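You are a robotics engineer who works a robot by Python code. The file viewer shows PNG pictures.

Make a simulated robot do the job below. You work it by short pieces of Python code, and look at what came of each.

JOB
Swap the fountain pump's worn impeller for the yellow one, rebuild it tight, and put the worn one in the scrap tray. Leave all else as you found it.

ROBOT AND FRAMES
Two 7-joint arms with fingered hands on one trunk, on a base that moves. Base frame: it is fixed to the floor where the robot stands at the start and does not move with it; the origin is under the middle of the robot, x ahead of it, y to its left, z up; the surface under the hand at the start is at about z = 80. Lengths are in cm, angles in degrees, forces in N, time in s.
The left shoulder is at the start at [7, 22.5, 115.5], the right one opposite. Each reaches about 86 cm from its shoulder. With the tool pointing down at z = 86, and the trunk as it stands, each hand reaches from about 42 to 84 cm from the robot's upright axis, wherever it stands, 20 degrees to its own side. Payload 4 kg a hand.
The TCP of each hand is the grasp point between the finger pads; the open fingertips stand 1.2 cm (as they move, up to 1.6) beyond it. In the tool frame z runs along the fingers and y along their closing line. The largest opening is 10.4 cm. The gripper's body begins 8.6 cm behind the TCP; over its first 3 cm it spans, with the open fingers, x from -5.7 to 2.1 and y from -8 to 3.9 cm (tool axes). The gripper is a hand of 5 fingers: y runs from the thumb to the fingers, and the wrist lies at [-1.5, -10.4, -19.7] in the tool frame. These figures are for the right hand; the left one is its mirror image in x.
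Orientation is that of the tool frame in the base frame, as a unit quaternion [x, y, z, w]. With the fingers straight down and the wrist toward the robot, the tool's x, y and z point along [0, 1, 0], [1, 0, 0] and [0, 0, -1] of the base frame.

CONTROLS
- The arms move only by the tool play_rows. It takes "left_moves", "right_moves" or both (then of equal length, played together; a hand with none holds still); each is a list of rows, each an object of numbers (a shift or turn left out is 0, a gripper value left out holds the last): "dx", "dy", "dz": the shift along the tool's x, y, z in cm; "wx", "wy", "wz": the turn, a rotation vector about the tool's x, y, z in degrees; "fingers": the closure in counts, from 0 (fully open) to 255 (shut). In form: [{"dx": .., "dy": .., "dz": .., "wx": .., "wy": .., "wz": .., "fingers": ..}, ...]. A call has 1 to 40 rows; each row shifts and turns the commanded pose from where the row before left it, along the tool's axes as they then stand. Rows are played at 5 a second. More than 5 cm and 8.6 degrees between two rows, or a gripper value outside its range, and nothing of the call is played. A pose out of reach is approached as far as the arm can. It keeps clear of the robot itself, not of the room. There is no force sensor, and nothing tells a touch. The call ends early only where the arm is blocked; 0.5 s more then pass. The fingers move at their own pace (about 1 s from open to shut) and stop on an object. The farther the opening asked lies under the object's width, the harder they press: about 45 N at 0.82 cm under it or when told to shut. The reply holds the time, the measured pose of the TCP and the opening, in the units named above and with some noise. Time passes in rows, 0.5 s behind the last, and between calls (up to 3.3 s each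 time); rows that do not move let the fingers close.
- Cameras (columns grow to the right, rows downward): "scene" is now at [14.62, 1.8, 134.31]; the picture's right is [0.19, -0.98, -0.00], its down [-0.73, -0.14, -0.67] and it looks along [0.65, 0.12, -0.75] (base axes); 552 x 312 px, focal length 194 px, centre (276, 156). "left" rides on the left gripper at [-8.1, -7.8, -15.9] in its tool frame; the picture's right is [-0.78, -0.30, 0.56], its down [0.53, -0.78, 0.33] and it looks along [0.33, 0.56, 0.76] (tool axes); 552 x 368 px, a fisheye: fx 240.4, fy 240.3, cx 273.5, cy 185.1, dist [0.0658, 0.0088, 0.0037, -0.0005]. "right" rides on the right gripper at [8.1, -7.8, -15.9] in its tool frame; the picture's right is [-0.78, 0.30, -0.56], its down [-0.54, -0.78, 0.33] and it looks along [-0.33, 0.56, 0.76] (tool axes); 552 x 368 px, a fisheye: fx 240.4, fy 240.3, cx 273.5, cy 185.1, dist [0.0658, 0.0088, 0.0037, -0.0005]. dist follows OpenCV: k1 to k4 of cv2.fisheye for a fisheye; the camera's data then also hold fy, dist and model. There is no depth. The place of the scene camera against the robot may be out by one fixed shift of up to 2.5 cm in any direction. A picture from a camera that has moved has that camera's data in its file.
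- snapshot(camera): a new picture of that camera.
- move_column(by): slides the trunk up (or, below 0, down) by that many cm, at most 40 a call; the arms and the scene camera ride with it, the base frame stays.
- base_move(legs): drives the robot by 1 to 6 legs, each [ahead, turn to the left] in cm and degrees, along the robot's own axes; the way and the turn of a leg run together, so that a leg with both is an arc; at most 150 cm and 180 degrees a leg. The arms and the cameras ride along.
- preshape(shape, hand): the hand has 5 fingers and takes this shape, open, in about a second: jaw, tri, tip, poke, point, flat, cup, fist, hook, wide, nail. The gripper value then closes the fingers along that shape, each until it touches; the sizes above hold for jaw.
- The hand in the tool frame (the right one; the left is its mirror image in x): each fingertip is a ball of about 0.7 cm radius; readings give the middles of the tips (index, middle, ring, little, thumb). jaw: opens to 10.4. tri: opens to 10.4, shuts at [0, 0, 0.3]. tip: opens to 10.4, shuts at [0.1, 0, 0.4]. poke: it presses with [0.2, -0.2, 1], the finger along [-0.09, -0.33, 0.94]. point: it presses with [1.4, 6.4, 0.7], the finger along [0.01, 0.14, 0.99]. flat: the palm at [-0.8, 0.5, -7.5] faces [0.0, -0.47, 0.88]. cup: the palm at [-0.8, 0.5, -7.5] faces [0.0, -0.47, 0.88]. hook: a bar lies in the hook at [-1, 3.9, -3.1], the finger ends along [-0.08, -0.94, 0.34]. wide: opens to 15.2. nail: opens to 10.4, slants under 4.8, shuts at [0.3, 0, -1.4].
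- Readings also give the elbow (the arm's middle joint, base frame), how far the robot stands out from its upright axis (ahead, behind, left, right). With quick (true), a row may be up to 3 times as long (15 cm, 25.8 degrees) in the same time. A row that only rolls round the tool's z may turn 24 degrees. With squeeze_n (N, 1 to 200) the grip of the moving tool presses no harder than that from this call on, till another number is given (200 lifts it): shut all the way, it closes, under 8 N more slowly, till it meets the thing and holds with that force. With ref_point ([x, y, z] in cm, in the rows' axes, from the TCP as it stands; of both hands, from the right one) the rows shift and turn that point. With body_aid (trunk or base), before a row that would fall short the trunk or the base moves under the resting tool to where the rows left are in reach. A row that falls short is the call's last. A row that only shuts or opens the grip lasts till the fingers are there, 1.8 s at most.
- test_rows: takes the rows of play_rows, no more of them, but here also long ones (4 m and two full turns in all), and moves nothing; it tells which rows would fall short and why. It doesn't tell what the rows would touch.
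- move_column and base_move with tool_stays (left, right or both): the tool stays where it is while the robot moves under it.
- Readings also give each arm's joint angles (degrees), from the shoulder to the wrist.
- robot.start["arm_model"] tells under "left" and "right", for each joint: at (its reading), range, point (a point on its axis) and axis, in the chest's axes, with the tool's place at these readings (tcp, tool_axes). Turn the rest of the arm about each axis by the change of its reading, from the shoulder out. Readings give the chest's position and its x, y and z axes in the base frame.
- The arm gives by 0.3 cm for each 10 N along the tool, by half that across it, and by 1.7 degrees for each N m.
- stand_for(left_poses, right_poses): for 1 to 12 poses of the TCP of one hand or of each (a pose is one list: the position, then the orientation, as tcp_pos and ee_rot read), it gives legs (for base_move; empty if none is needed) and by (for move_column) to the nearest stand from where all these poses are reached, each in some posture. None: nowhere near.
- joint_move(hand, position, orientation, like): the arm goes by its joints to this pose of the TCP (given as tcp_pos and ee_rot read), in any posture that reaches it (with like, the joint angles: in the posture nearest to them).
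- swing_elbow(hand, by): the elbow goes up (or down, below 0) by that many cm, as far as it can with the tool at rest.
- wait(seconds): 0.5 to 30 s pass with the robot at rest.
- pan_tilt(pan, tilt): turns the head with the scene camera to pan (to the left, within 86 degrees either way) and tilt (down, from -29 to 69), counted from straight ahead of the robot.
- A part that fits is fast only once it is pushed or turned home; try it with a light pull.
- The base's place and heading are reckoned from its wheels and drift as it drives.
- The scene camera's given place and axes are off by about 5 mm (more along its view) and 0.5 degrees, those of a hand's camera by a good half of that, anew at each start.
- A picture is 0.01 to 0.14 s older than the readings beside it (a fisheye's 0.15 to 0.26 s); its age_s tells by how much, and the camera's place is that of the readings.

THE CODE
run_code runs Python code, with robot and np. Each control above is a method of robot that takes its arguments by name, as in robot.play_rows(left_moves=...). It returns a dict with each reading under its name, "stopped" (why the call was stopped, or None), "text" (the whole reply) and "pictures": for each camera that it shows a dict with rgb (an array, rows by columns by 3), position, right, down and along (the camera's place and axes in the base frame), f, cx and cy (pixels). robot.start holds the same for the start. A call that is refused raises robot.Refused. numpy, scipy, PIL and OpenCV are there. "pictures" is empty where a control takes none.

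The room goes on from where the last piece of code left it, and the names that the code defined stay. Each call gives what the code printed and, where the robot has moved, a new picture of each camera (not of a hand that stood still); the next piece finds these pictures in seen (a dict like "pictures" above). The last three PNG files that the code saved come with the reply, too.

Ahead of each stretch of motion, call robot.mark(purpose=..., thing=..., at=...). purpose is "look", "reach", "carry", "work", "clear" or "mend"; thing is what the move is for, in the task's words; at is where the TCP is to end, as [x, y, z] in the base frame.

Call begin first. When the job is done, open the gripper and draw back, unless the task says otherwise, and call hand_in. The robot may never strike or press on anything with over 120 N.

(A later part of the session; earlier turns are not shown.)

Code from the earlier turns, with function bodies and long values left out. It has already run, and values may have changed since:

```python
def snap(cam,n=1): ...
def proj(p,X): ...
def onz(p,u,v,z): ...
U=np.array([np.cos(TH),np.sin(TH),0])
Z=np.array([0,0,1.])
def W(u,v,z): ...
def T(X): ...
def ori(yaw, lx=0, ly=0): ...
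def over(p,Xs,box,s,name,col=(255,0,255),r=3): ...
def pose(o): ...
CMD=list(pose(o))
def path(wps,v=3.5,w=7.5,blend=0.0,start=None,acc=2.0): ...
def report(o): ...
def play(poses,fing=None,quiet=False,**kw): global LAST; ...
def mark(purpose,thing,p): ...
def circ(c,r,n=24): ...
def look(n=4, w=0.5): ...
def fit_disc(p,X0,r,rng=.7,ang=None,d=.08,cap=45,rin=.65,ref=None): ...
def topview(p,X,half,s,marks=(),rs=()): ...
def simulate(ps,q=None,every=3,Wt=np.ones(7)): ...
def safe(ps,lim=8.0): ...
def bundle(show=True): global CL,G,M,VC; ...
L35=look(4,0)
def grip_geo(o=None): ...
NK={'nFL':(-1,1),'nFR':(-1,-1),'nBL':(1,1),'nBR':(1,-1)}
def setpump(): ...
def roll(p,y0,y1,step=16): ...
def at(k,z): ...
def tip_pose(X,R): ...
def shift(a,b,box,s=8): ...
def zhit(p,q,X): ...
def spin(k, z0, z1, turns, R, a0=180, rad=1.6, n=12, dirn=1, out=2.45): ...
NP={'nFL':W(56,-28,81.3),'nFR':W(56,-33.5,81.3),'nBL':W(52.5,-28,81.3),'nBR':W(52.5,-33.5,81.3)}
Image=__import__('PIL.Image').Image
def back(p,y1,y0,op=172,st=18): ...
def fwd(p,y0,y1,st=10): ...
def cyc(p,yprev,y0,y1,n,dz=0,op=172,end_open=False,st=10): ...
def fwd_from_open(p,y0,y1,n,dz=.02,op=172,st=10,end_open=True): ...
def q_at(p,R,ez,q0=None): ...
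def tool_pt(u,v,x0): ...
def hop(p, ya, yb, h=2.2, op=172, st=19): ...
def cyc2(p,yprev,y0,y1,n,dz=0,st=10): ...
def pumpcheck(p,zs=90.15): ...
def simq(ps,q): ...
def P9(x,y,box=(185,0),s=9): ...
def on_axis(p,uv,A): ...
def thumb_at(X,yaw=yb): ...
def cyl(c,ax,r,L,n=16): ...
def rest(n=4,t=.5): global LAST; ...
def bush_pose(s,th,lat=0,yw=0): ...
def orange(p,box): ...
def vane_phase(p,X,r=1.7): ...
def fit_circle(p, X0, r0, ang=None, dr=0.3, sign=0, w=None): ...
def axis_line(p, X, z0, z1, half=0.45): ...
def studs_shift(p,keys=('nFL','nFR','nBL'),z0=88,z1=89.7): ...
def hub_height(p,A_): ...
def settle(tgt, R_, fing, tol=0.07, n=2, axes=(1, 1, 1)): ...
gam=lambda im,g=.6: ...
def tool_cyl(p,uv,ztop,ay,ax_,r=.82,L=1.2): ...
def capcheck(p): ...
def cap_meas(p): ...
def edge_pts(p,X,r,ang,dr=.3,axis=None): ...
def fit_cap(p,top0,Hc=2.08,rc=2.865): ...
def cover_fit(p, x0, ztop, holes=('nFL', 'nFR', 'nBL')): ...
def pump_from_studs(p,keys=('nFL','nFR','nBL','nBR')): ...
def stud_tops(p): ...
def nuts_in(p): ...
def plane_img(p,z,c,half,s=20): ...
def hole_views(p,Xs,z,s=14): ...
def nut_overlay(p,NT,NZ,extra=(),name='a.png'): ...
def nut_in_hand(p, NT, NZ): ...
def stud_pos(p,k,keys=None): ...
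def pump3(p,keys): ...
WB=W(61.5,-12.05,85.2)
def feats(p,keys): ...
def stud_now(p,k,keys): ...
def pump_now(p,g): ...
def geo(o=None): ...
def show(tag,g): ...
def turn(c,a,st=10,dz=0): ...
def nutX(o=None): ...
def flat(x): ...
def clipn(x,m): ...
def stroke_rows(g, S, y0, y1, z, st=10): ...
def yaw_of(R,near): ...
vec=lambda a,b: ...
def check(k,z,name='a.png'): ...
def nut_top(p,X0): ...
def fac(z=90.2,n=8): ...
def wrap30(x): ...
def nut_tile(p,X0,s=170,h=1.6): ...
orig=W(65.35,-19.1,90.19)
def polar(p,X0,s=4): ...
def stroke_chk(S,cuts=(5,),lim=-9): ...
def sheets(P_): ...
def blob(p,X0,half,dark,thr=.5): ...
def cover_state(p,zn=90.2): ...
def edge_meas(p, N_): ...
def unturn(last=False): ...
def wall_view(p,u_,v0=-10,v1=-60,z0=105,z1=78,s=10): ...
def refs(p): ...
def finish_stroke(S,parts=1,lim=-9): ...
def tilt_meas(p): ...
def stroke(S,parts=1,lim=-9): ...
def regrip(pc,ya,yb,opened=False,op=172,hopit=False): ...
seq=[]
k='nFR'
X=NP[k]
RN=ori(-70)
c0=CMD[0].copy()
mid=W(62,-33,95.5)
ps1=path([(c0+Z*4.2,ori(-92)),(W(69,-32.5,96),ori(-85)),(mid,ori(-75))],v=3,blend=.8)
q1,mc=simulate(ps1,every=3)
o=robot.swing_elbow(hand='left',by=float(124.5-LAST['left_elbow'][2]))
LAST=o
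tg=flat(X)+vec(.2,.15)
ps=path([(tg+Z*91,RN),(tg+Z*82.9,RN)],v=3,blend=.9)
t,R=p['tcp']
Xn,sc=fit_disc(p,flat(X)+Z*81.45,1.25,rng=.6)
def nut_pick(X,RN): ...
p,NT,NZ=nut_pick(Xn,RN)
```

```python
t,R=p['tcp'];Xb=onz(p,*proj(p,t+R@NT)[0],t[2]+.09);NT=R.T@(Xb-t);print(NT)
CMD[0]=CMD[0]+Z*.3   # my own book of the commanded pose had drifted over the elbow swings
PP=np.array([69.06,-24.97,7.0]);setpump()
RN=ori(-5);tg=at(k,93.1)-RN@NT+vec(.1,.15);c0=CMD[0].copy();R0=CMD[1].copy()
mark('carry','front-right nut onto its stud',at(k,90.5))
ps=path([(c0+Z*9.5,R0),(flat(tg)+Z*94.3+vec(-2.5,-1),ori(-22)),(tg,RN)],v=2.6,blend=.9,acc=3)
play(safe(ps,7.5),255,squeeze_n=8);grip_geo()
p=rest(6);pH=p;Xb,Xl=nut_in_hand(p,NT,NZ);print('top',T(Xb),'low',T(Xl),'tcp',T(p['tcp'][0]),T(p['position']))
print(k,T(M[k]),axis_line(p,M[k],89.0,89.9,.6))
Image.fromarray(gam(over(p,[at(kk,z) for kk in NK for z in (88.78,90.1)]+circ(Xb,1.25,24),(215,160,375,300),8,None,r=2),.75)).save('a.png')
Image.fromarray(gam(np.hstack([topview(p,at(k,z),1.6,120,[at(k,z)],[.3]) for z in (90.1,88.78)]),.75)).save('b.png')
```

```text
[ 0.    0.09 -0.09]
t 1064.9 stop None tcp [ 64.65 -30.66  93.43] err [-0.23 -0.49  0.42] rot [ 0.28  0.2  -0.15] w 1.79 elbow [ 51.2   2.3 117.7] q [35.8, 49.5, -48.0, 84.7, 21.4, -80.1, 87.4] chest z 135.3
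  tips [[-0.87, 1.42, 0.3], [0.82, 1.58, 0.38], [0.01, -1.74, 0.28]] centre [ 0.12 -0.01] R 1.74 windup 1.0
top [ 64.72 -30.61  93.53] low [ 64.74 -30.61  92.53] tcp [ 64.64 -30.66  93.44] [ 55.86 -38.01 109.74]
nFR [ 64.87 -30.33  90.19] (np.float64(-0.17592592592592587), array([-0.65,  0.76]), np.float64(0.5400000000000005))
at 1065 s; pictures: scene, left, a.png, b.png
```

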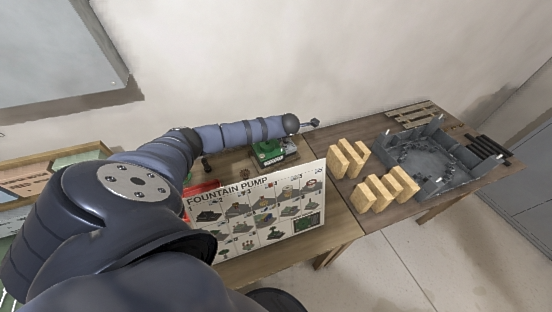

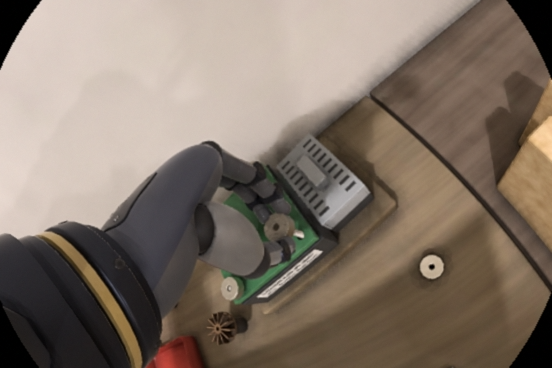

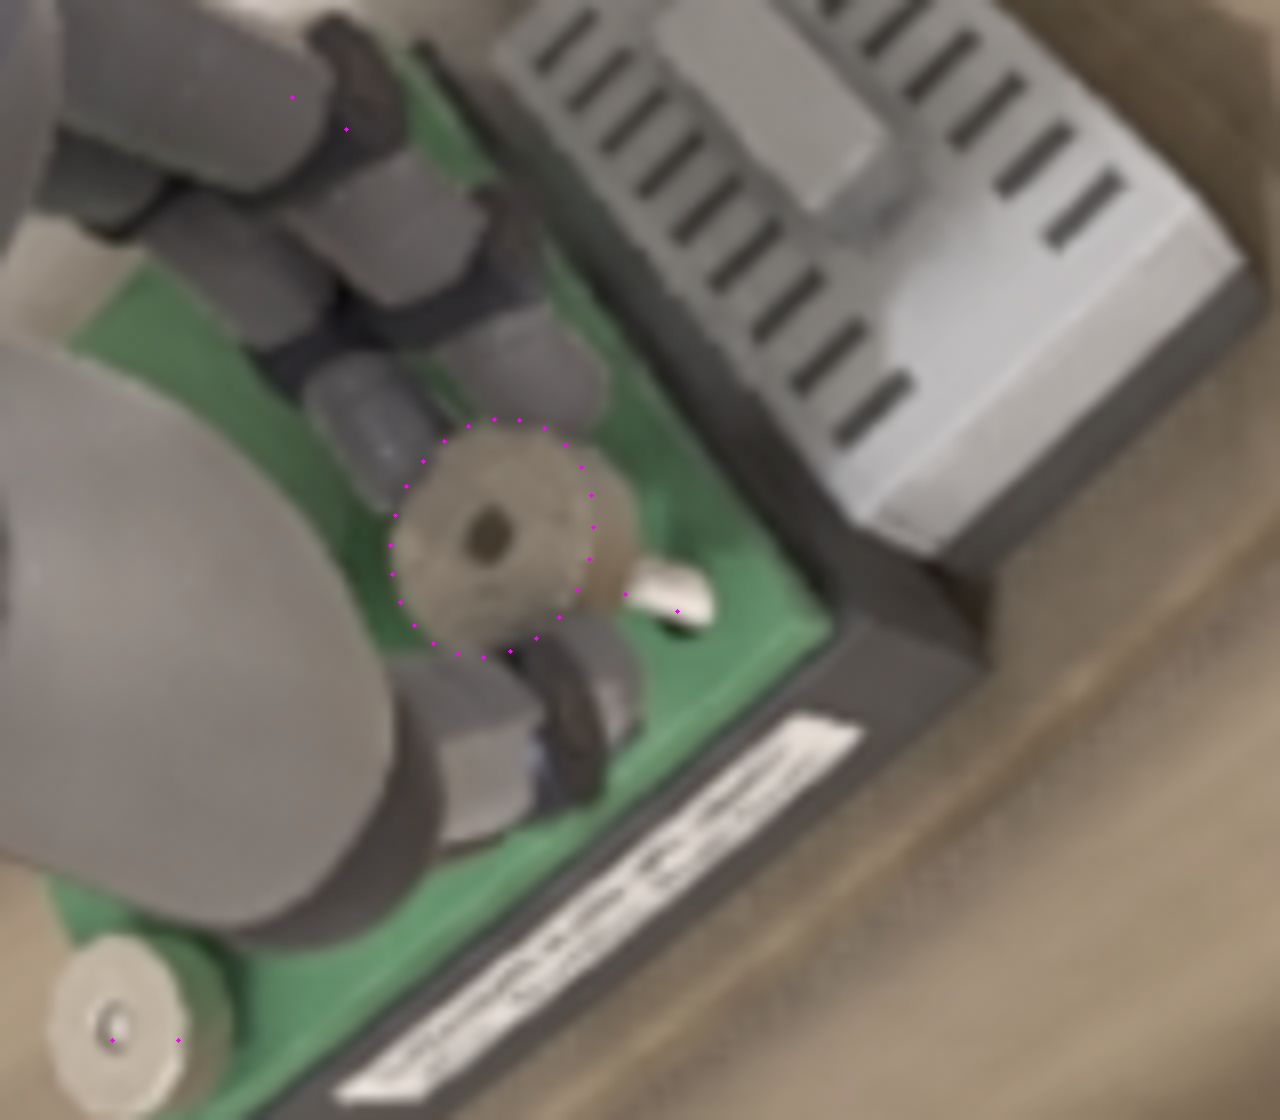

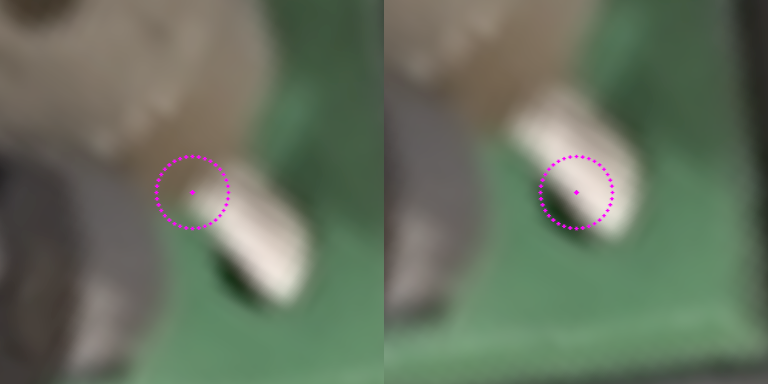

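```python
def reg(p,pairs):
    # camera shift that puts the measured points on their known places
    A=[];b=[]
    for Xm,Xk in pairs:
        d=Xm-p['position'];d/=np.linalg.norm(d);Pm=np.eye(3)-np.outer(d,d);A.append(Pm);b.append(Pm@(Xk-p['position']))
    A=np.vstack(A+[np.eye(3)*.12]);b=np.r_[np.concatenate(b),0,0,0];s=np.linalg.lstsq(A,b,rcond=None)[0];return s,(A@s-b)[:-3].reshape(-1,3)
def feat_pairs(p):
    fl,_=fit_disc(p,at('nFL',90.2),1.25,rng=.6);F1=feats(p,['worn','nBL'])
    return [(fl,at('nFL',90.2)),(W(*F1['worn'],85.2),WB),(W(*F1['nBL'],81.45),NP['nBL'])]
prs=feat_pairs(p);print([(T(a-b)) for a,b in prs])
frb=at(k,88.78)+vec(.01,-.22)
for P_ in (prs,prs[:1]+[(frb,at(k,88.78))],prs+[(frb,at(k,88.78))]):
    s,r=reg(p,P_);print(T(s),np.linalg.norm(r,axis=1).round(2),'nut->',T(Xb+s),'stud by own ray',T(onz(dict(p,position=p['position']+s),*proj(p,frb)[0],88.78)))
```

```text
[array([ 0.09, -0.19,  0.  ]), array([ 0.11, -0.13,  0.  ]), array([ 0.11, -0.16,  0.  ])]
[-0.11  0.15  0.01] [0.02 0.02 0.01] nut-> [ 64.62 -30.45  93.54] stud by own ray [ 64.78 -30.39  88.78]
[-0.05  0.21 -0.01] [0.04 0.04] nut-> [ 64.67 -30.4   93.52] stud by own ray [ 64.83 -30.34  88.78]
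[-0.09  0.16  0.02] [0.01 0.04 0.02 0.07] nut-> [ 64.64 -30.44  93.55] stud by own ray [ 64.8  -30.38  88.78]
at 1065 s; pictures: none, as the robot has not moved
```

```python
ST=W(64.84,-30.35,90.1)
tg=CMD[0]+vec(.21,.09)-Z*1.7
play(safe(path([(tg,RN)],v=.6),7.5),255,squeeze_n=8)
p=rest(6);Xb,Xl=nut_in_hand(p,NT,NZ);s,r=reg(p,feat_pairs(p));print('shift',T(s),np.linalg.norm(r,axis=1).round(2),'top',T(Xb+s),'low',T(Xl+s),'stud',T(ST))
Image.fromarray(gam(over(p,[flat(ST)+Z*z-s for z in (88.78,90.1)]+circ(flat(ST)+Z*88.78-s,.3,12)+circ(Xb,1.25,24),(235,180,335,280),10,None,r=2),.75)).save('a.png')
```

```text
t 1066.8 stop None tcp [ 65.12 -30.38  91.34] err [ 0.03 -0.3   0.03] rot [ 0.35  0.11 -0.31] w 1.78 elbow [ 50.9   2.4 117.5] q [35.7, 49.1, -50.0, 81.9, 21.1, -76.9, 88.4] chest z 135.35
shift [-0.16  0.07  0.16] [0.02 0.01 0.01] top [ 65.03 -30.26  91.6 ] low [ 65.01 -30.26  90.6 ] stud [ 64.84 -30.35  90.1 ]
at 1067 s; pictures: scene, left, a.png
```

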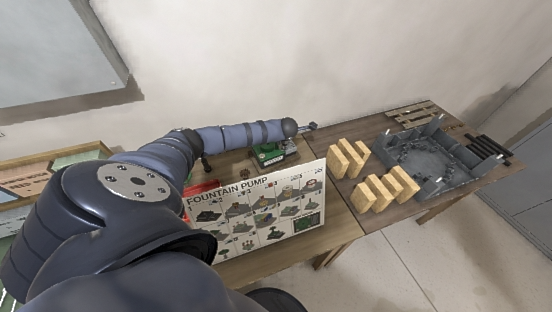

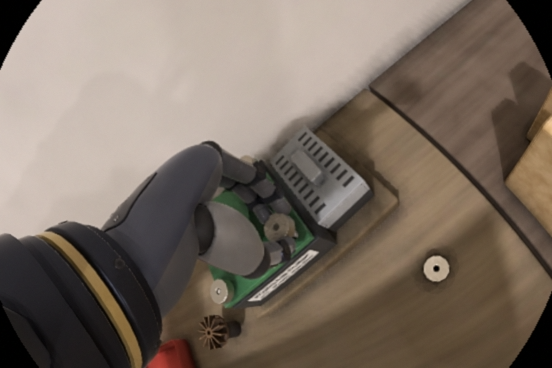

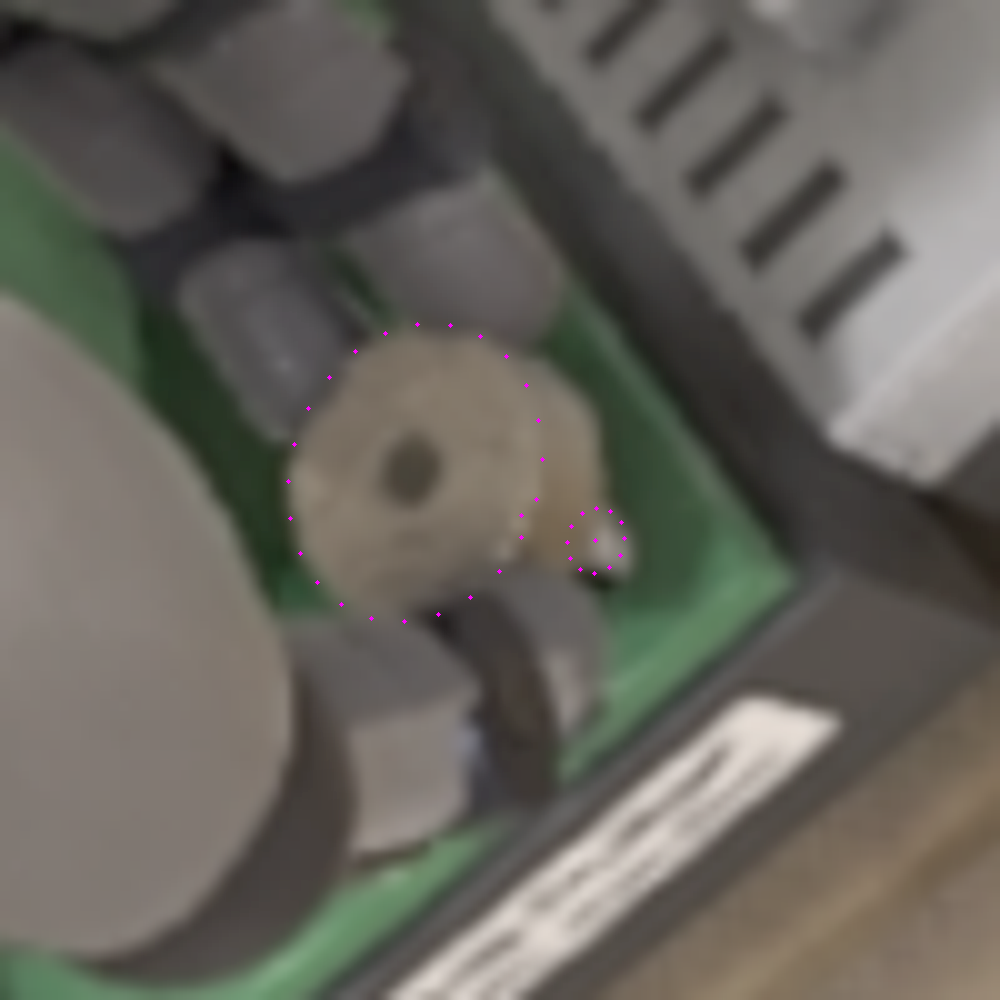

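```python
c0=CMD[0]+vec(-.17,-.08)
play([(c0,RN)],255,squeeze_n=8)
p=rest(6);Xb,Xl=nut_in_hand(p,NT,NZ);s,r=reg(p,feat_pairs(p));print('shift',T(s),np.linalg.norm(r,axis=1).round(2),'top',T(Xb+s),'low',T(Xl+s),'stud',T(ST))
d=flat(ST-(Xl+s));print(T(d))
if np.linalg.norm(d)<.16:
    c0=CMD[0]+d*.5;ps=path([(c0-Z*1.05,RN)],v=.3)
    play(safe(ps,7.5),255,squeeze_n=8);grip_geo()
    p=rest(6);Xb,Xl=nut_in_hand(p,NT,NZ);s,r=reg(p,feat_pairs(p));print('shift',T(s),np.linalg.norm(r,axis=1).round(2),'top',T(Xb+s),'low',T(Xl+s),'in tool',p['tcp'][1].T@(Xb-p['tcp'][0]))
nut_overlay(p,NT,NZ)
```

```text
t 1067.9 stop None tcp [ 64.78 -30.39  91.33] err [-0.14 -0.23  0.02] rot [ 0.35  0.11 -0.31] w 1.78 elbow [ 51.    2.2 117.2] q [35.6, 49.0, -50.0, 82.3, 20.9, -77.4, 88.7] chest z 135.35
shift [-0.12  0.05  0.16] [0.01 0.01 0.01] top [ 64.75 -30.3   91.59] low [ 64.69 -30.31  90.59] stud [ 64.84 -30.35  90.1 ]
[ 0.15 -0.04  0.  ]
t 1069.6 stop None tcp [ 64.84 -30.47  90.5 ] err [-0.16 -0.28  0.24] rot [ 0.32 -0.05 -0.31] w 1.79 elbow [ 50.6   2.3 117.5] q [35.2, 48.2, -50.2, 80.9, 20.2, -76.1, 88.9] chest z 135.35
  tips [[-0.85, 1.4, 0.45], [0.82, 1.58, 0.38], [-0.12, -1.64, 0.36]] centre [0.14 0.03] R 1.69 windup -2.0
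shift [-0.1   0.05  0.1 ] [0.01 0.01 0.02] top [ 64.83 -30.4   90.69] low [ 64.79 -30.36  89.69] in tool [ 0.01  0.09 -0.09]
at 1070 s; pictures: scene, left, a.png
```

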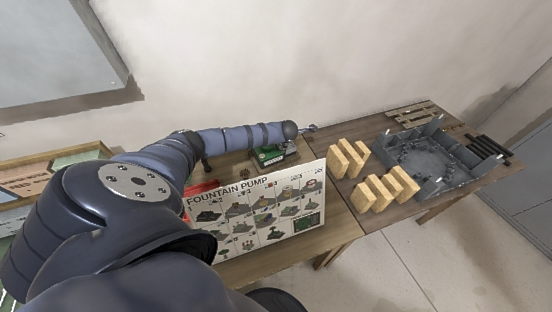

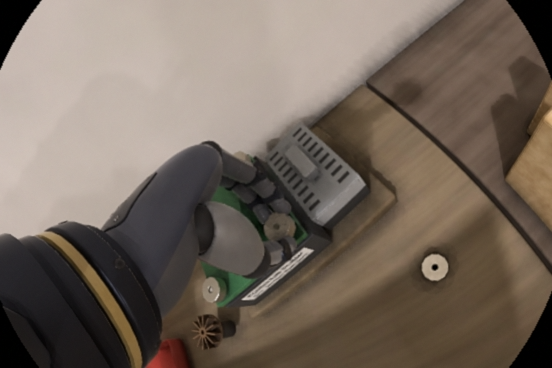

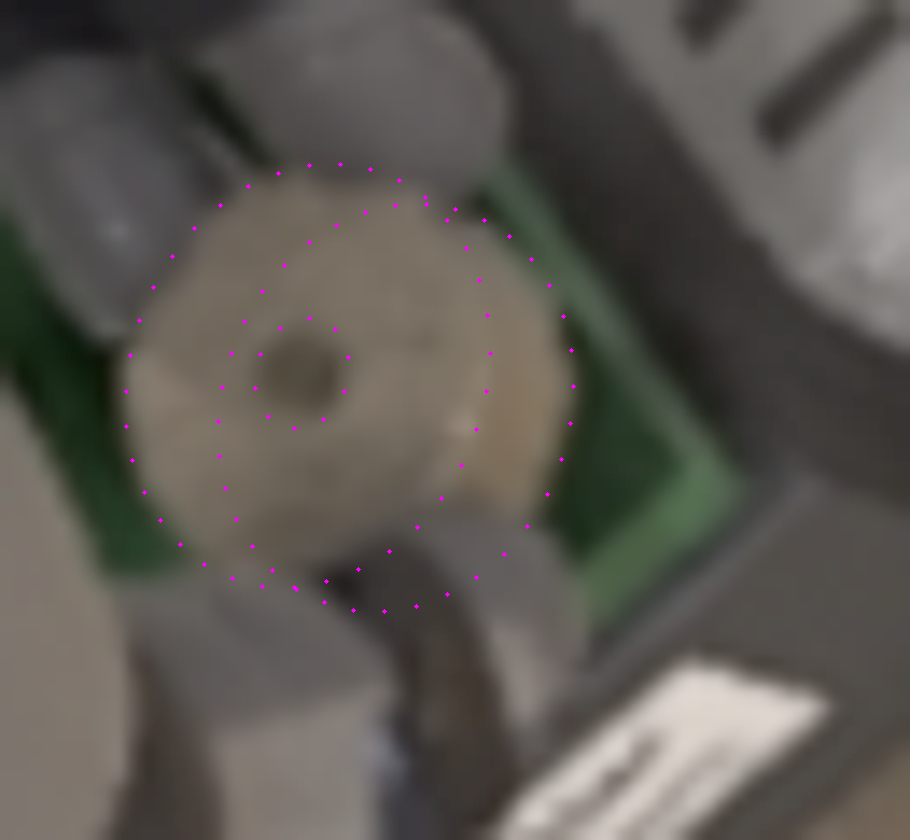

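```python
mark('work','screw the front-right nut down',at(k,90.1))
g=nutX();S=dict(y0=-5,y1=-97,yaw=-5,zc=90.12,zmin=89.85,e0=vec(-.16,-.28),e1=vec(-.15,-.15),N=g['N'].copy(),home=g['N'].copy(),sum=0.)
def run_down(S,n,parts=1,lim=-9,ez=123.5):
    global LAST
    for i in range(n):
        mc=simulate(roll(CMD[0],S['yaw'],S['y0'],18),every=0)[1]
        if mc<9.3:
            o=robot.swing_elbow(hand='left',by=float(max(ez-LAST['left_elbow'][2],1)));LAST=o;print('elbow up',mc);report(o)
        if not stroke(S,parts,lim): return False
    return True
if finish_stroke(S): run_down(S,7)
report(LAST);p=check(k,90.42);pFR=[p];print(tilt_meas(p))
```

```text
grip cc [0.14 0.05] r 1.67 wu -2 w 1.79 rz -0.3 X [ 64.9  -30.31  90.5 ] e [-0.16 -0.26  0.24] thumb [-0.12 -1.6 ]
    92 cc [0.08 0.01] r 1.68 wu -1 w 1.84 rz -0.1 X [ 65.1  -30.34  90.56] e [-0.1  -0.11  0.47] thumb [-0.07 -1.66]
 grip cc [ 0.01 -0.21] r 1.74 wu 1 w 1.51 rz -0.1 X [ 64.74 -30.31  90.3 ] e [-0.18 -0.19  0.21] thumb [ 0.03 -1.95]
   184 cc [ 0.11 -0.19] r 1.71 wu -3 w 1.50 rz 0.0 X [ 65.1  -30.31  90.23] e [-0.22 -0.08  0.16] thumb [-0.14 -1.88]
 grip cc [-0.01 -0.12] r 1.77 wu -0 w 1.66 rz 0.1 X [ 64.95 -30.26  90.3 ] e [-0.03 -0.11  0.23] thumb [ 0.01 -1.89]
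   276 cc [ 0.11 -0.19] r 1.70 wu -1 w 1.66 rz -0.2 X [ 65.17 -30.35  90.3 ] e [-0.19 -0.17  0.26] thumb [ 0.01 -1.89]
elbow up 9.023711095263781
t 1087.0 stop None tcp [ 65.04 -30.53  90.3 ] err [-0.19 -0.17  0.26] rot [ 0.    0.   -0.19] w 1.67 elbow [ 53.9   4.  123.3] q [48.0, 59.4, -70.6, 62.7, 111.7, -37.3, -53.6] chest z 135.21
 grip cc [0.06 0.02] r 1.72 wu 1 w 1.86 rz -0.3 X [ 64.98 -30.39  90.25] e [-0.14 -0.25  0.21] thumb [ 0.08 -1.7 ]
   368 cc [-0.01 -0.12] r 1.70 wu -2 w 1.55 rz 0.2 X [ 64.92 -30.27  90.28] e [-0.28 -0.15  0.26] thumb [-0.14 -1.81]
 grip cc [0.15 0.07] r 1.68 wu -1 w 1.56 rz -0.2 X [ 65.   -30.2   90.33] e [-0.12 -0.16  0.31] thumb [-0.01 -1.6 ]
   460 cc [0.02 0.08] r 1.73 wu -2 w 1.66 rz 0.2 X [ 64.94 -30.36  90.19] e [-0.25 -0.07  0.2 ] thumb [-0.09 -1.64]
 grip cc [-0.13 -0.07] r 1.78 wu 1 w 1.50 rz -0.3 X [ 64.75 -30.41  90.36] e [-0.19 -0.09  0.37] thumb [-0.02 -1.85]
   552 cc [-0.19 -0.03] r 1.72 wu 1 w 1.59 rz -0.1 X [ 65.1  -30.38  90.29] e [-0.08 -0.09  0.32] thumb [ 0.04 -1.74]
 grip cc [ 0.15 -0.31] r 1.78 wu 1 w 1.63 rz -0.1 X [ 64.86 -30.38  90.43] e [ 0.11 -0.28  0.46] thumb [ 0.02 -2.08]
   644 cc [ 0.06 -0.34] r 1.74 wu 0 w 1.40 rz -0.1 X [ 64.95 -30.16  90.5 ] e [-0.26  0.    0.56] thumb [ 0.02 -2.08]
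 grip cc [0.12 0.02] r 1.75 wu 2 w 1.45 rz -0.1 X [ 64.83 -30.19  90.41] e [-0.15 -0.14  0.47] thumb [ 0.08 -1.73]
   736 cc [ 0.03 -0.03] r 1.70 wu 2 w 1.68 rz -0.3 X [ 64.99 -30.25  90.23] e [-0.21  0.    0.31] thumb [ 0.08 -1.73]
t 1123.1 stop None tcp [ 64.96 -30.28  90.23] err [-0.21  0.    0.31] rot [-0.23  0.04 -0.31] w 1.68 elbow [ 52.3   4.9 120. ] q [36.0, 55.9, -48.3, 62.6, 98.1, -44.5, -51.5] chest z 135.3
cam [ 64.85 -30.3   90.42] [-0.11  0.03 -0.19]
('spig', array([ 69.02, -24.94]), 'dome', array([ 68.95, -24.91]), 'FL', array([ 63.79, -20.76]), 'BR', array([ 74.39, -29.27]), 'sp-dome', array([ 0.07, -0.03]), 'sp-mid', array([-0.07,  0.08]))
at 1123 s; pictures: scene, left, a.png
```

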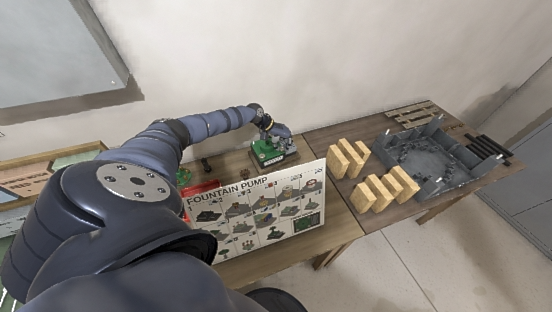

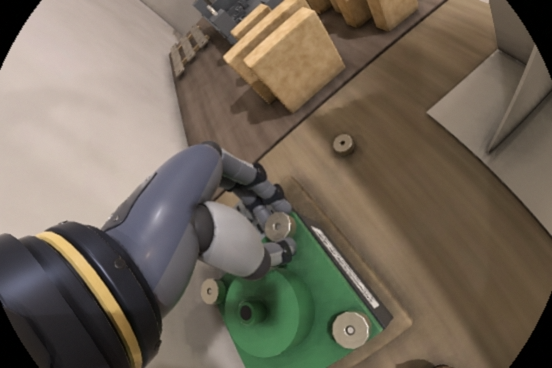

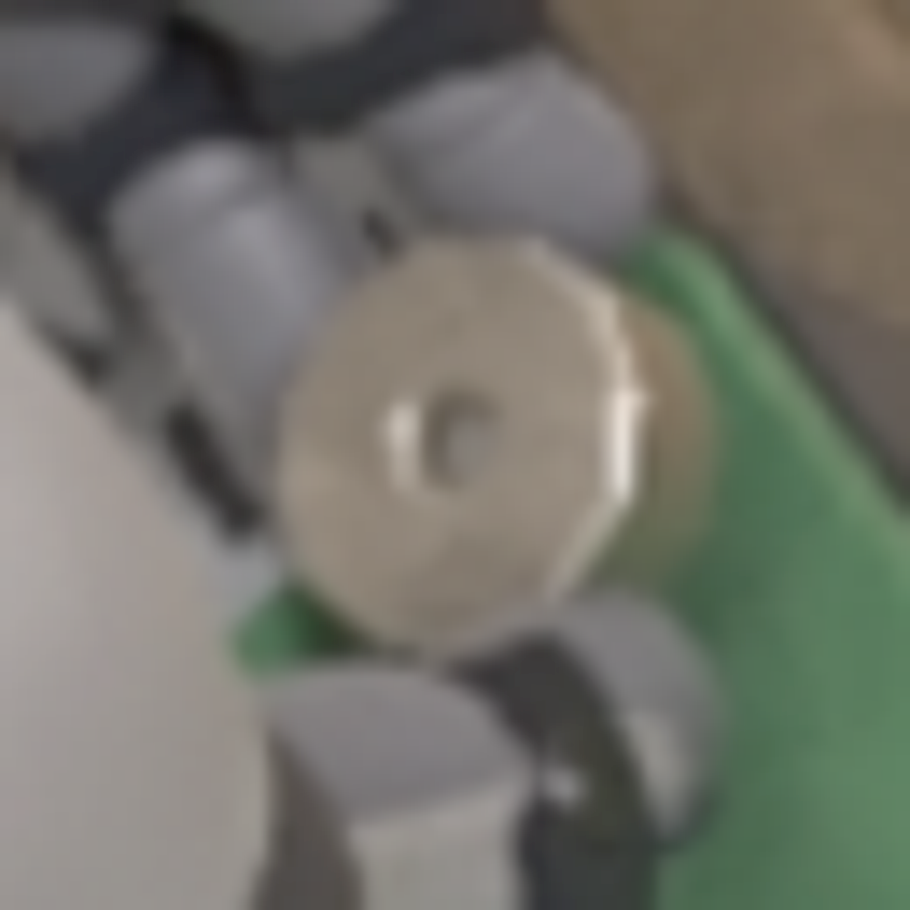

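```python
S['zc']=89.85;S['zmin']=89.78
run_down(S,7,ez=125.5)
report(LAST);p=check(k,90.22);pFR.append(p);print(tilt_meas(p))
Image.fromarray(gam(np.hstack([nut_tile(L35,orig),nut_tile(seq[-1],seq[-1]['N']),nut_tile(p,at(k,90.22))]),.75)).save('a.png')
```

```text
grip cc [ 0.02 -0.05] r 1.68 wu 2 w 1.81 rz -0.3 X [ 64.79 -30.27  90.13] e [-0.12 -0.15  0.28] thumb [ 0.08 -1.73]
   828 cc [-0.02 -0.04] r 1.74 wu -0 w 1.69 rz -0.2 X [ 64.97 -30.32  90.17] e [-0.23  0.    0.35] thumb [-0.1  -1.78]
elbow up 8.517219116259465
t 1131.2 stop None tcp [ 65.01 -30.35  90.17] err [-0.21  0.02  0.35] rot [ 0.07 -0.25 -0.19] w 1.62 elbow [ 54.8   3.3 125.4] q [56.1, 60.4, -85.2, 62.6, 122.1, -33.0, -57.8] chest z 135.35
 grip cc [-0.03 -0.13] r 1.85 wu 1 w 1.86 rz -0.2 X [ 64.76 -30.28  90.19] e [-0.1  -0.06  0.37] thumb [-0.02 -1.98]
   920 cc [-0.32 -0.14] r 1.73 wu -0 w 1.48 rz -0.1 X [ 64.87 -30.32  90.27] e [-0.1  -0.04  0.47] thumb [ 0.   -1.84]
 grip cc [-0.21  0.01] r 1.83 wu 2 w 1.91 rz -0.3 X [ 64.94 -30.47  90.18] e [ 0.03 -0.01  0.38] thumb [ 0.06 -1.8 ]
  1012 cc [-0.39 -0.03] r 1.80 wu -2 w 1.79 rz 0.2 X [ 64.94 -30.38  90.13] e [-0.07 -0.08  0.35] thumb [-0.16 -1.82]
 grip cc [-0.06  0.13] r 1.78 wu 0 w 1.86 rz -0.4 X [ 64.96 -30.57  90.09] e [-0.07 -0.15  0.31] thumb [-0.07 -1.65]
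  1104 cc [-0.08  0.16] r 1.75 wu -0 w 1.72 rz 0.0 X [ 64.95 -30.33  90.2 ] e [-0.21  0.09  0.42] thumb [-0.05 -1.59]
 grip cc [0.02 0.05] r 1.74 wu 1 w 1.74 rz 0.1 X [ 64.91 -30.29  90.19] e [-0.07  0.05  0.41] thumb [ 0.04 -1.69]
  1196 cc [-0.02 -0.01] r 1.72 wu -1 w 1.70 rz -0.2 X [ 64.95 -30.38  90.14] e [-0.25 -0.04  0.36] thumb [-0.1  -1.73]
 grip cc [0.25 0.16] r 1.76 wu -0 w 1.71 rz -0.3 X [ 64.87 -30.24  90.08] e [-0.24 -0.08  0.3 ] thumb [-0.03 -1.58]
  1288 cc [0.07 0.07] r 1.71 wu -3 w 1.57 rz 0.3 X [ 64.91 -30.3   90.14] e [-0.24  0.03  0.36] thumb [-0.17 -1.63]
 grip cc [0.12 0.13] r 1.69 wu 1 w 1.60 rz -0.1 X [ 64.96 -30.36  89.99] e [-0.14 -0.13  0.21] thumb [-0.02 -1.55]
  1380 cc [ 0.02 -0.02] r 1.75 wu -3 w 1.47 rz -0.2 X [ 64.96 -30.43  90.28] e [-0.25 -0.15  0.5 ] thumb [-0.18 -1.76]
t 1175.5 stop None tcp [ 64.95 -30.45  90.28] err [-0.25 -0.15  0.5 ] rot [-0.21  0.15 -0.19] w 1.47 elbow [ 54.6   3.9 124.8] q [51.8, 60.0, -78.4, 62.4, 117.9, -34.6, -56.4] chest z 135.37
cam [ 65.01 -30.61  90.22] [0.08 0.15 0.06]
('spig', array([ 69.2 , -25.14]), 'dome', array([ 69.13, -25.07]), 'FL', array([ 63.86, -20.95]), 'BR', array([ 74.59, -29.46]), 'sp-dome', array([ 0.06, -0.06]), 'sp-mid', array([-0.03,  0.07]))
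at 1175 s; pictures: scene, a.png
```

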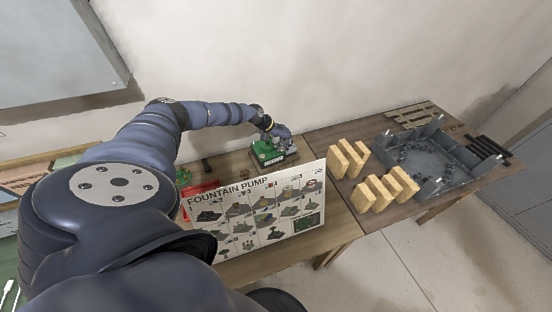

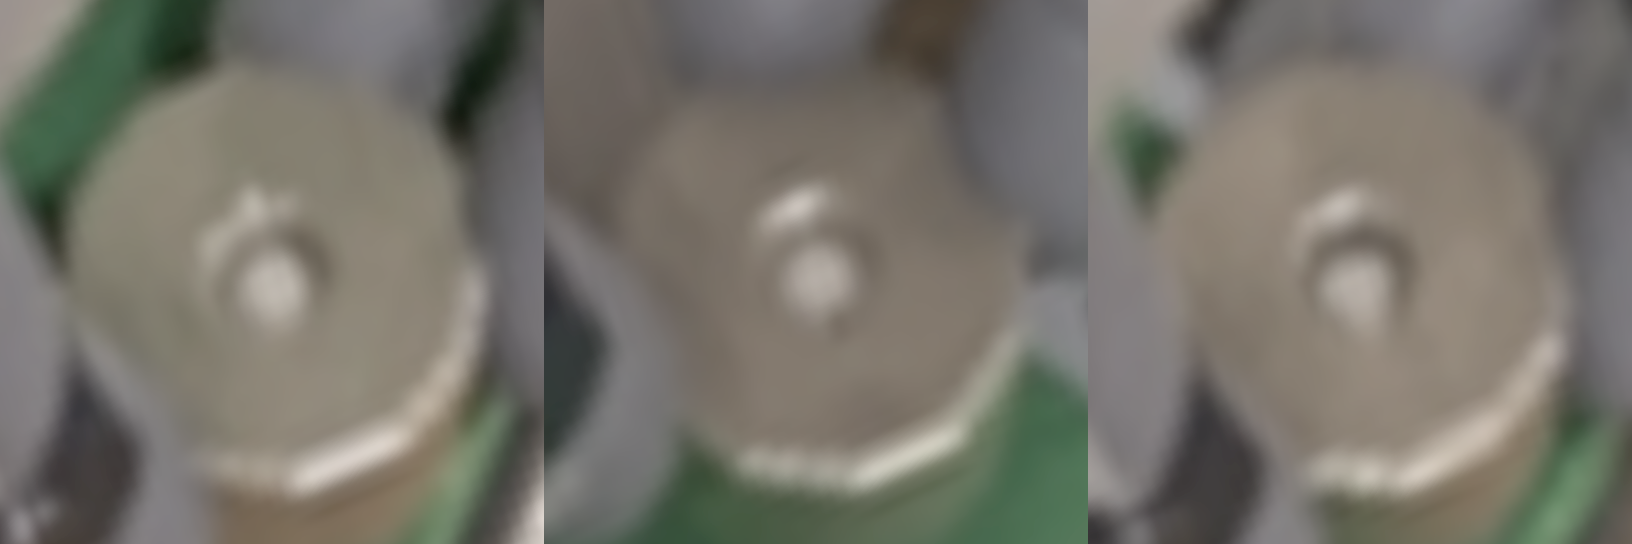

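```python
def probe_stroke(S,cuts=(5,-2)):
    y0,y1=S['y0'],S['y1'];g=nutX();z=S['zc'];S['N']=S['N']*.6+g['N']*.4;Cs=flat(S['N']-S['e0'])+Z*z;out=[]
    ps,f=regrip(Cs,S['yaw'],y0,hopit=S.get('hop',False));play(safe(ps,7.5),f,quiet=True,squeeze_n=S.get('sq',8));S['yaw']=y0
    g=nutX();S['e0']+=.3*(flat(g['e'])-S['e0']);S['N']+=.3*(g['N']-S['N']);show(' grip',g)
    if g['w']<1.4 or abs(g['d'][0])>.45: print('POOR GRIP');return out,False
    g['d']*=.7;g['N']=S['N'];ps=stroke_rows(g,S,y0,y1,z);safe(ps,7.5)
    for c_ in np.split(np.arange(len(ps)),[c%len(ps) for c in cuts]):
        play([ps[i] for i in c_],255,quiet=True);g=nutX();y=yaw_of(CMD[1],y0);S['sum']+=S['yaw']-y;S['yaw']=y;show('  %4.0f yaw %.0f'%(S['sum'],y),g);S['left']=ps[c_[-1]+1:]
        snap('left',2);p=look(6,0);p['N']=flat(g['N'])+Z*90.15;out.append(p)
        if g['wu']<-9 or g['w']<1.3: print('RESISTS');return out,False
    return out,True
sq_=[]
for i in range(2):
    o_,ok=probe_stroke(S);sq_+=o_
    if not ok: break
sheets(sq_);print(tilt_meas(sq_[-1]))
```

```text
grip cc [0.16 0.04] r 1.76 wu -0 w 1.34 rz -0.2 X [ 64.81 -30.44  90.2 ] e [-0.24 -0.23  0.42] thumb [-0.05 -1.71]
POOR GRIP
Traceback (most recent call last):
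  File "code257", line 16, in <module>
    sheets(sq_);print(tilt_meas(sq_[-1]))
    ~~~~~~^^^^^
  File "code223", line 15, in sheets
    Image.fromarray(gam(np.vstack([polar(q,q['N']) for q in P_]),.8)).save('a.png')
                        ~~~~~~~~~^^^^^^^^^^^^^^^^^^^^^^^^^^^^^^^
ValueError: need at least one array to concatenate
at 1180 s; pictures: scene, left
```

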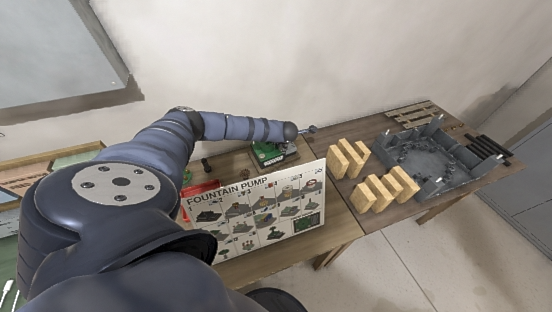

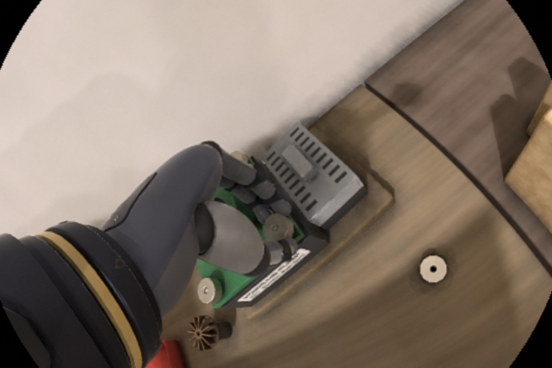

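```python
def probe_stroke(S,cuts=(5,-2),gripped=False):
    y0,y1=S['y0'],S['y1'];g=nutX();z=S['zc'];out=[]
    if not gripped:
        S['N']=S['N']*.6+g['N']*.4;Cs=flat(S['N']-S['e0'])+Z*z
        ps,f=regrip(Cs,S['yaw'],y0,hopit=S.get('hop',False));play(safe(ps,7.5),f,quiet=True,squeeze_n=S.get('sq',8));S['yaw']=y0
        g=nutX();S['e0']+=.3*(flat(g['e'])-S['e0']);S['N']+=.3*(g['N']-S['N']);show(' grip',g)
    if g['r']<1.55 or abs(g['d'][0])>.5: print('POOR GRIP');return out,False
    g['d']*=.7;g['N']=S['N'];ps=stroke_rows(g,S,y0,y1,z);safe(ps,7.5)
    for c_ in np.split(np.arange(len(ps)),[c%len(ps) for c in cuts]):
        play([ps[i] for i in c_],255,quiet=True);g=nutX();y=yaw_of(CMD[1],y0);S['sum']+=S['yaw']-y;S['yaw']=y;show('  %4.0f yaw %.0f'%(S['sum'],y),g);S['left']=ps[c_[-1]+1:]
        snap('left',2);p=look(6,0);p['N']=flat(g['N'])+Z*90.15;out.append(p)
        if g['wu']<-12 or g['r']<1.5: print('RESISTS');return out,False
    return out,True
sq_=[]
for i in range(2):
    o_,ok=probe_stroke(S,(7,-2),gripped=i==0);sq_+=o_
    if not ok: break
sheets(sq_);print(tilt_meas(sq_[-1]))
```

```text
1440 yaw -65 cc [ 0.24 -0.02] r 1.69 wu -3 w 1.43 rz 0.1 X [ 65.02 -30.29  90.1 ] e [-0.28 -0.09  0.32] thumb [-0.11 -1.68]
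  1458 yaw -83 cc [0.16 0.  ] r 1.70 wu -3 w 1.42 rz -0.6 X [ 64.99 -30.41  90.14] e [-0.3  -0.11  0.36] thumb [-0.11 -1.68]
  1472 yaw -97 cc [0.16 0.  ] r 1.70 wu -3 w 1.42 rz -0.1 X [ 64.97 -30.42  90.14] e [-0.36 -0.08  0.36] thumb [-0.11 -1.68]
 grip cc [0.13 0.1 ] r 1.76 wu 0 w 1.54 rz -0.1 X [ 64.82 -30.23  90.22] e [-0.3   0.    0.44] thumb [ 0.03 -1.66]
  1532 yaw -65 cc [0.05 0.03] r 1.65 wu -1 w 1.49 rz -0.4 X [ 64.82 -30.35  90.13] e [-0.35 -0.07  0.35] thumb [-0.06 -1.62]
  1550 yaw -83 cc [0.05 0.03] r 1.65 wu -1 w 1.53 rz -0.0 X [ 64.89 -30.21  90.16] e [-0.32  0.08  0.38] thumb [-0.06 -1.62]
  1564 yaw -97 cc [0.23 0.06] r 1.74 wu -1 w 1.53 rz -0.2 X [ 65.05 -30.26  90.14] e [-0.37  0.11  0.36] thumb [-0.06 -1.65]
('spig', array([ 69.11, -24.98]), 'dome', array([ 69.04, -24.93]), 'FL', array([ 63.94, -20.71]), 'BR', array([ 74.43, -29.38]), 'sp-dome', array([ 0.07, -0.04]), 'sp-mid', array([-0.07,  0.07]))
at 1192 s; pictures: scene, left, a.png, b.png
```

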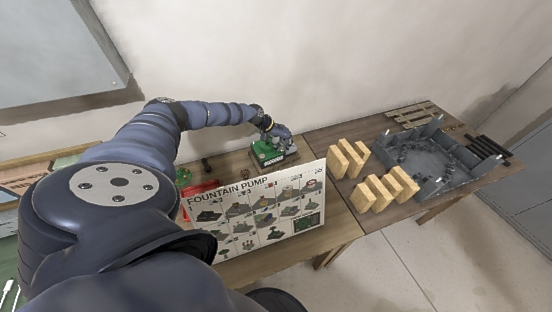

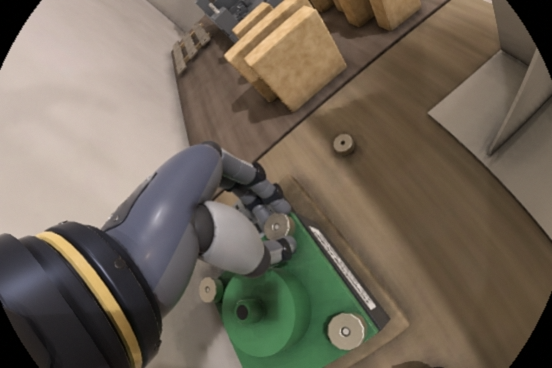

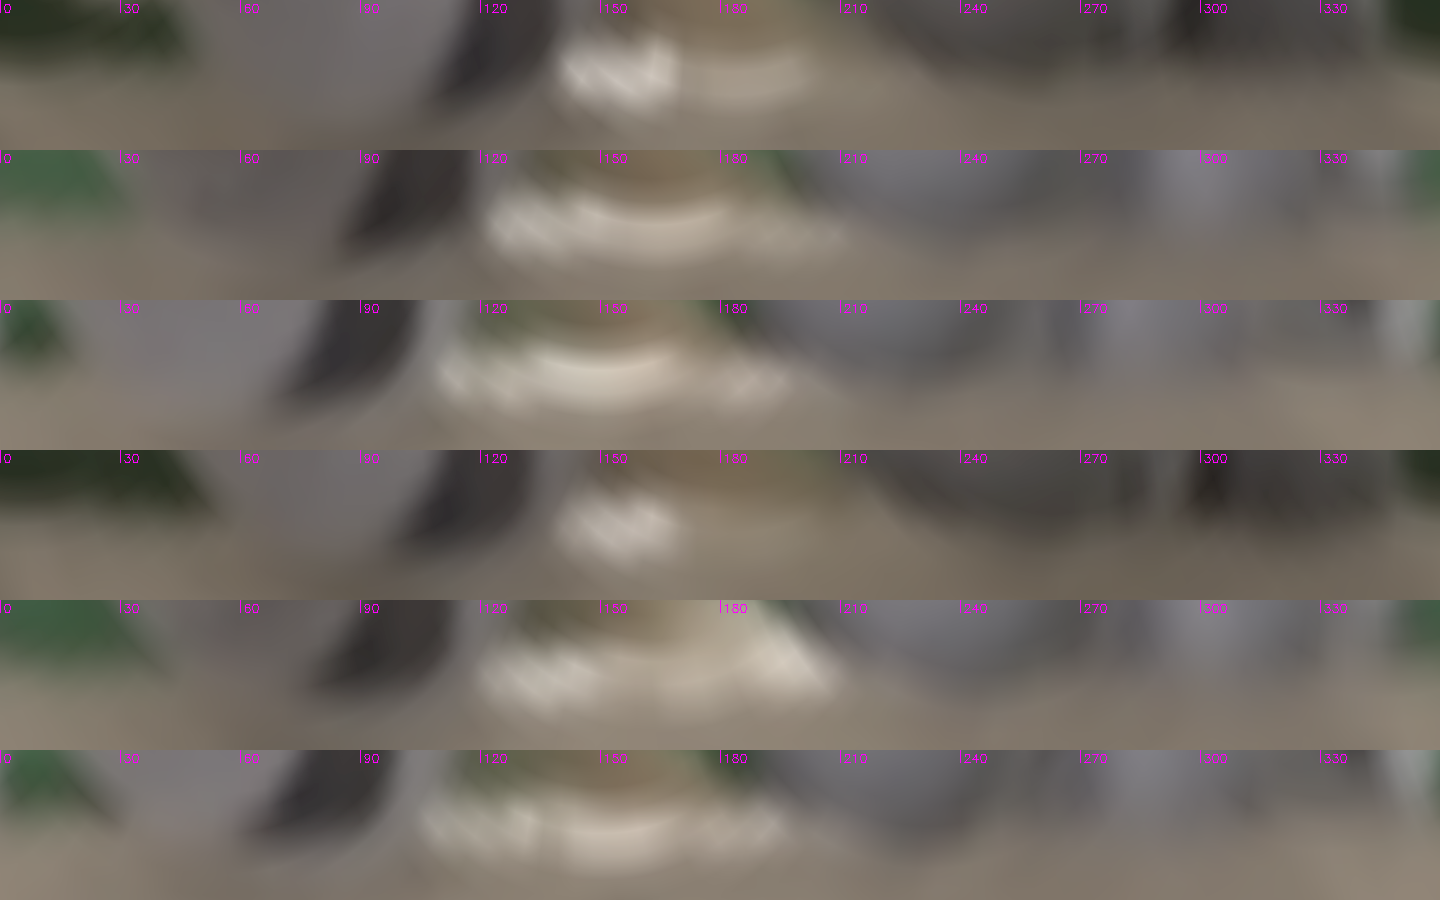

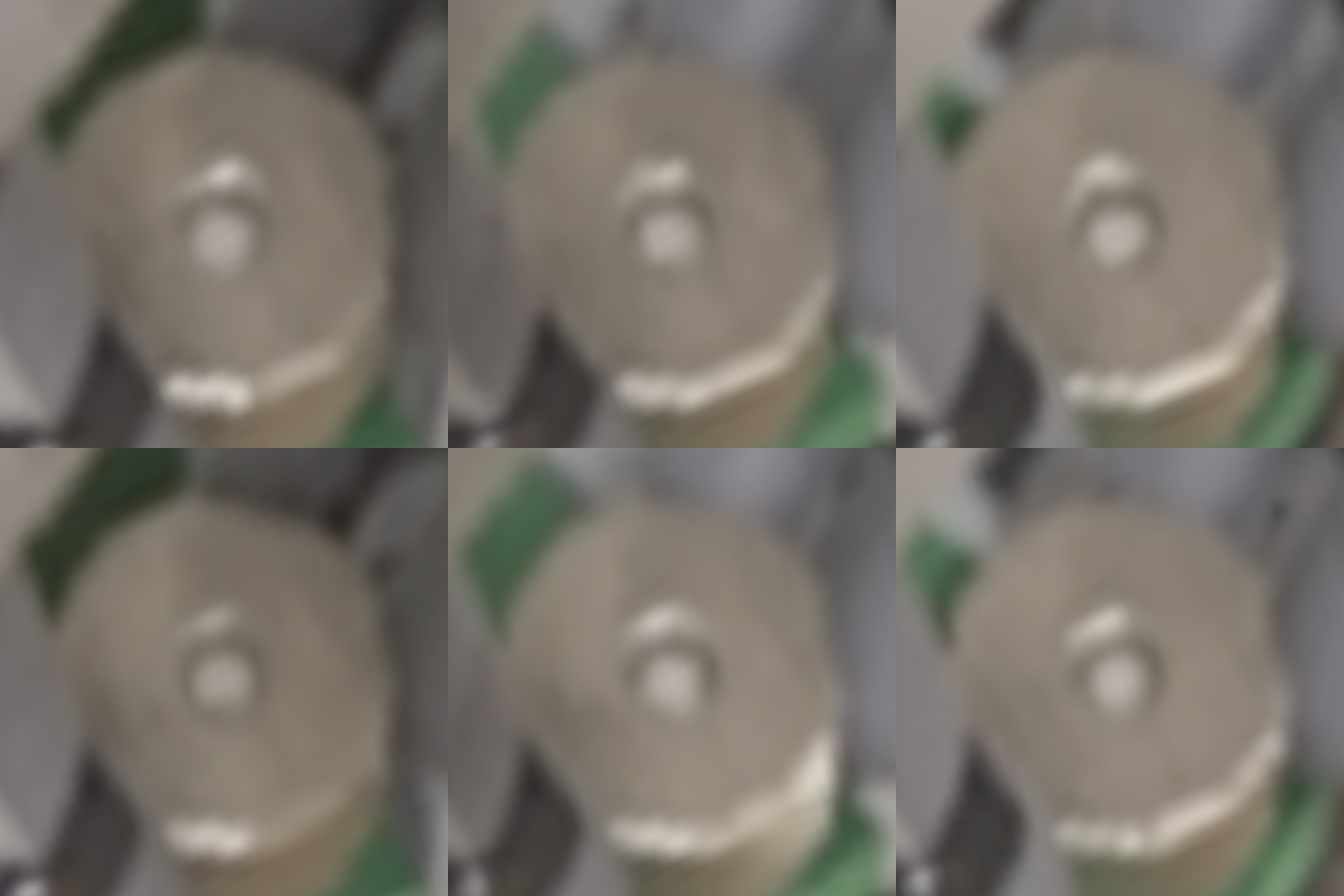

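```python
S['e1']=vec(-.3,0);S['e0']=vec(-.25,-.1)
sq_,ok=probe_stroke(S,(7,-2));sheets(sq_);print(tilt_meas(sq_[-1]));report(LAST)
```

```text
grip cc [ 0.11 -0.1 ] r 1.80 wu 1 w 1.78 rz -0.1 X [ 64.87 -30.3   90.47] e [-0.17 -0.12  0.69] thumb [ 0.05 -1.9 ]
  1624 yaw -65 cc [ 0.04 -0.18] r 1.74 wu -4 w 1.79 rz -0.3 X [ 64.9  -30.31  90.1 ] e [-0.3  -0.07  0.32] thumb [-0.24 -1.89]
  1642 yaw -83 cc [-0.08 -0.16] r 1.76 wu -3 w 1.76 rz -0.0 X [ 65.08 -30.39  90.34] e [-0.09 -0.09  0.56] thumb [-0.13 -1.92]
  1656 yaw -97 cc [ 0.02 -0.22] r 1.76 wu -4 w 1.75 rz 0.0 X [ 65.19 -30.33  90.32] e [-0.14 -0.08  0.54] thumb [-0.16 -1.97]
('spig', array([ 69.14, -25.  ]), 'dome', array([ 69.05, -24.94]), 'FL', array([ 63.76, -20.86]), 'BR', array([ 74.61, -29.29]), 'sp-dome', array([ 0.09, -0.07]), 'sp-mid', array([-0.05,  0.07]))
t 1200.1 stop None tcp [ 65.14 -30.55  90.32] err [-0.14 -0.08  0.54] rot [-0.11  0.02  0.04] w 1.75 elbow [ 54.7   3.7 124.2] q [52.2, 59.9, -78.1, 62.3, 117.1, -34.9, -55.6] chest z 135.28
at 1200 s; pictures: scene, left, a.png, b.png
```

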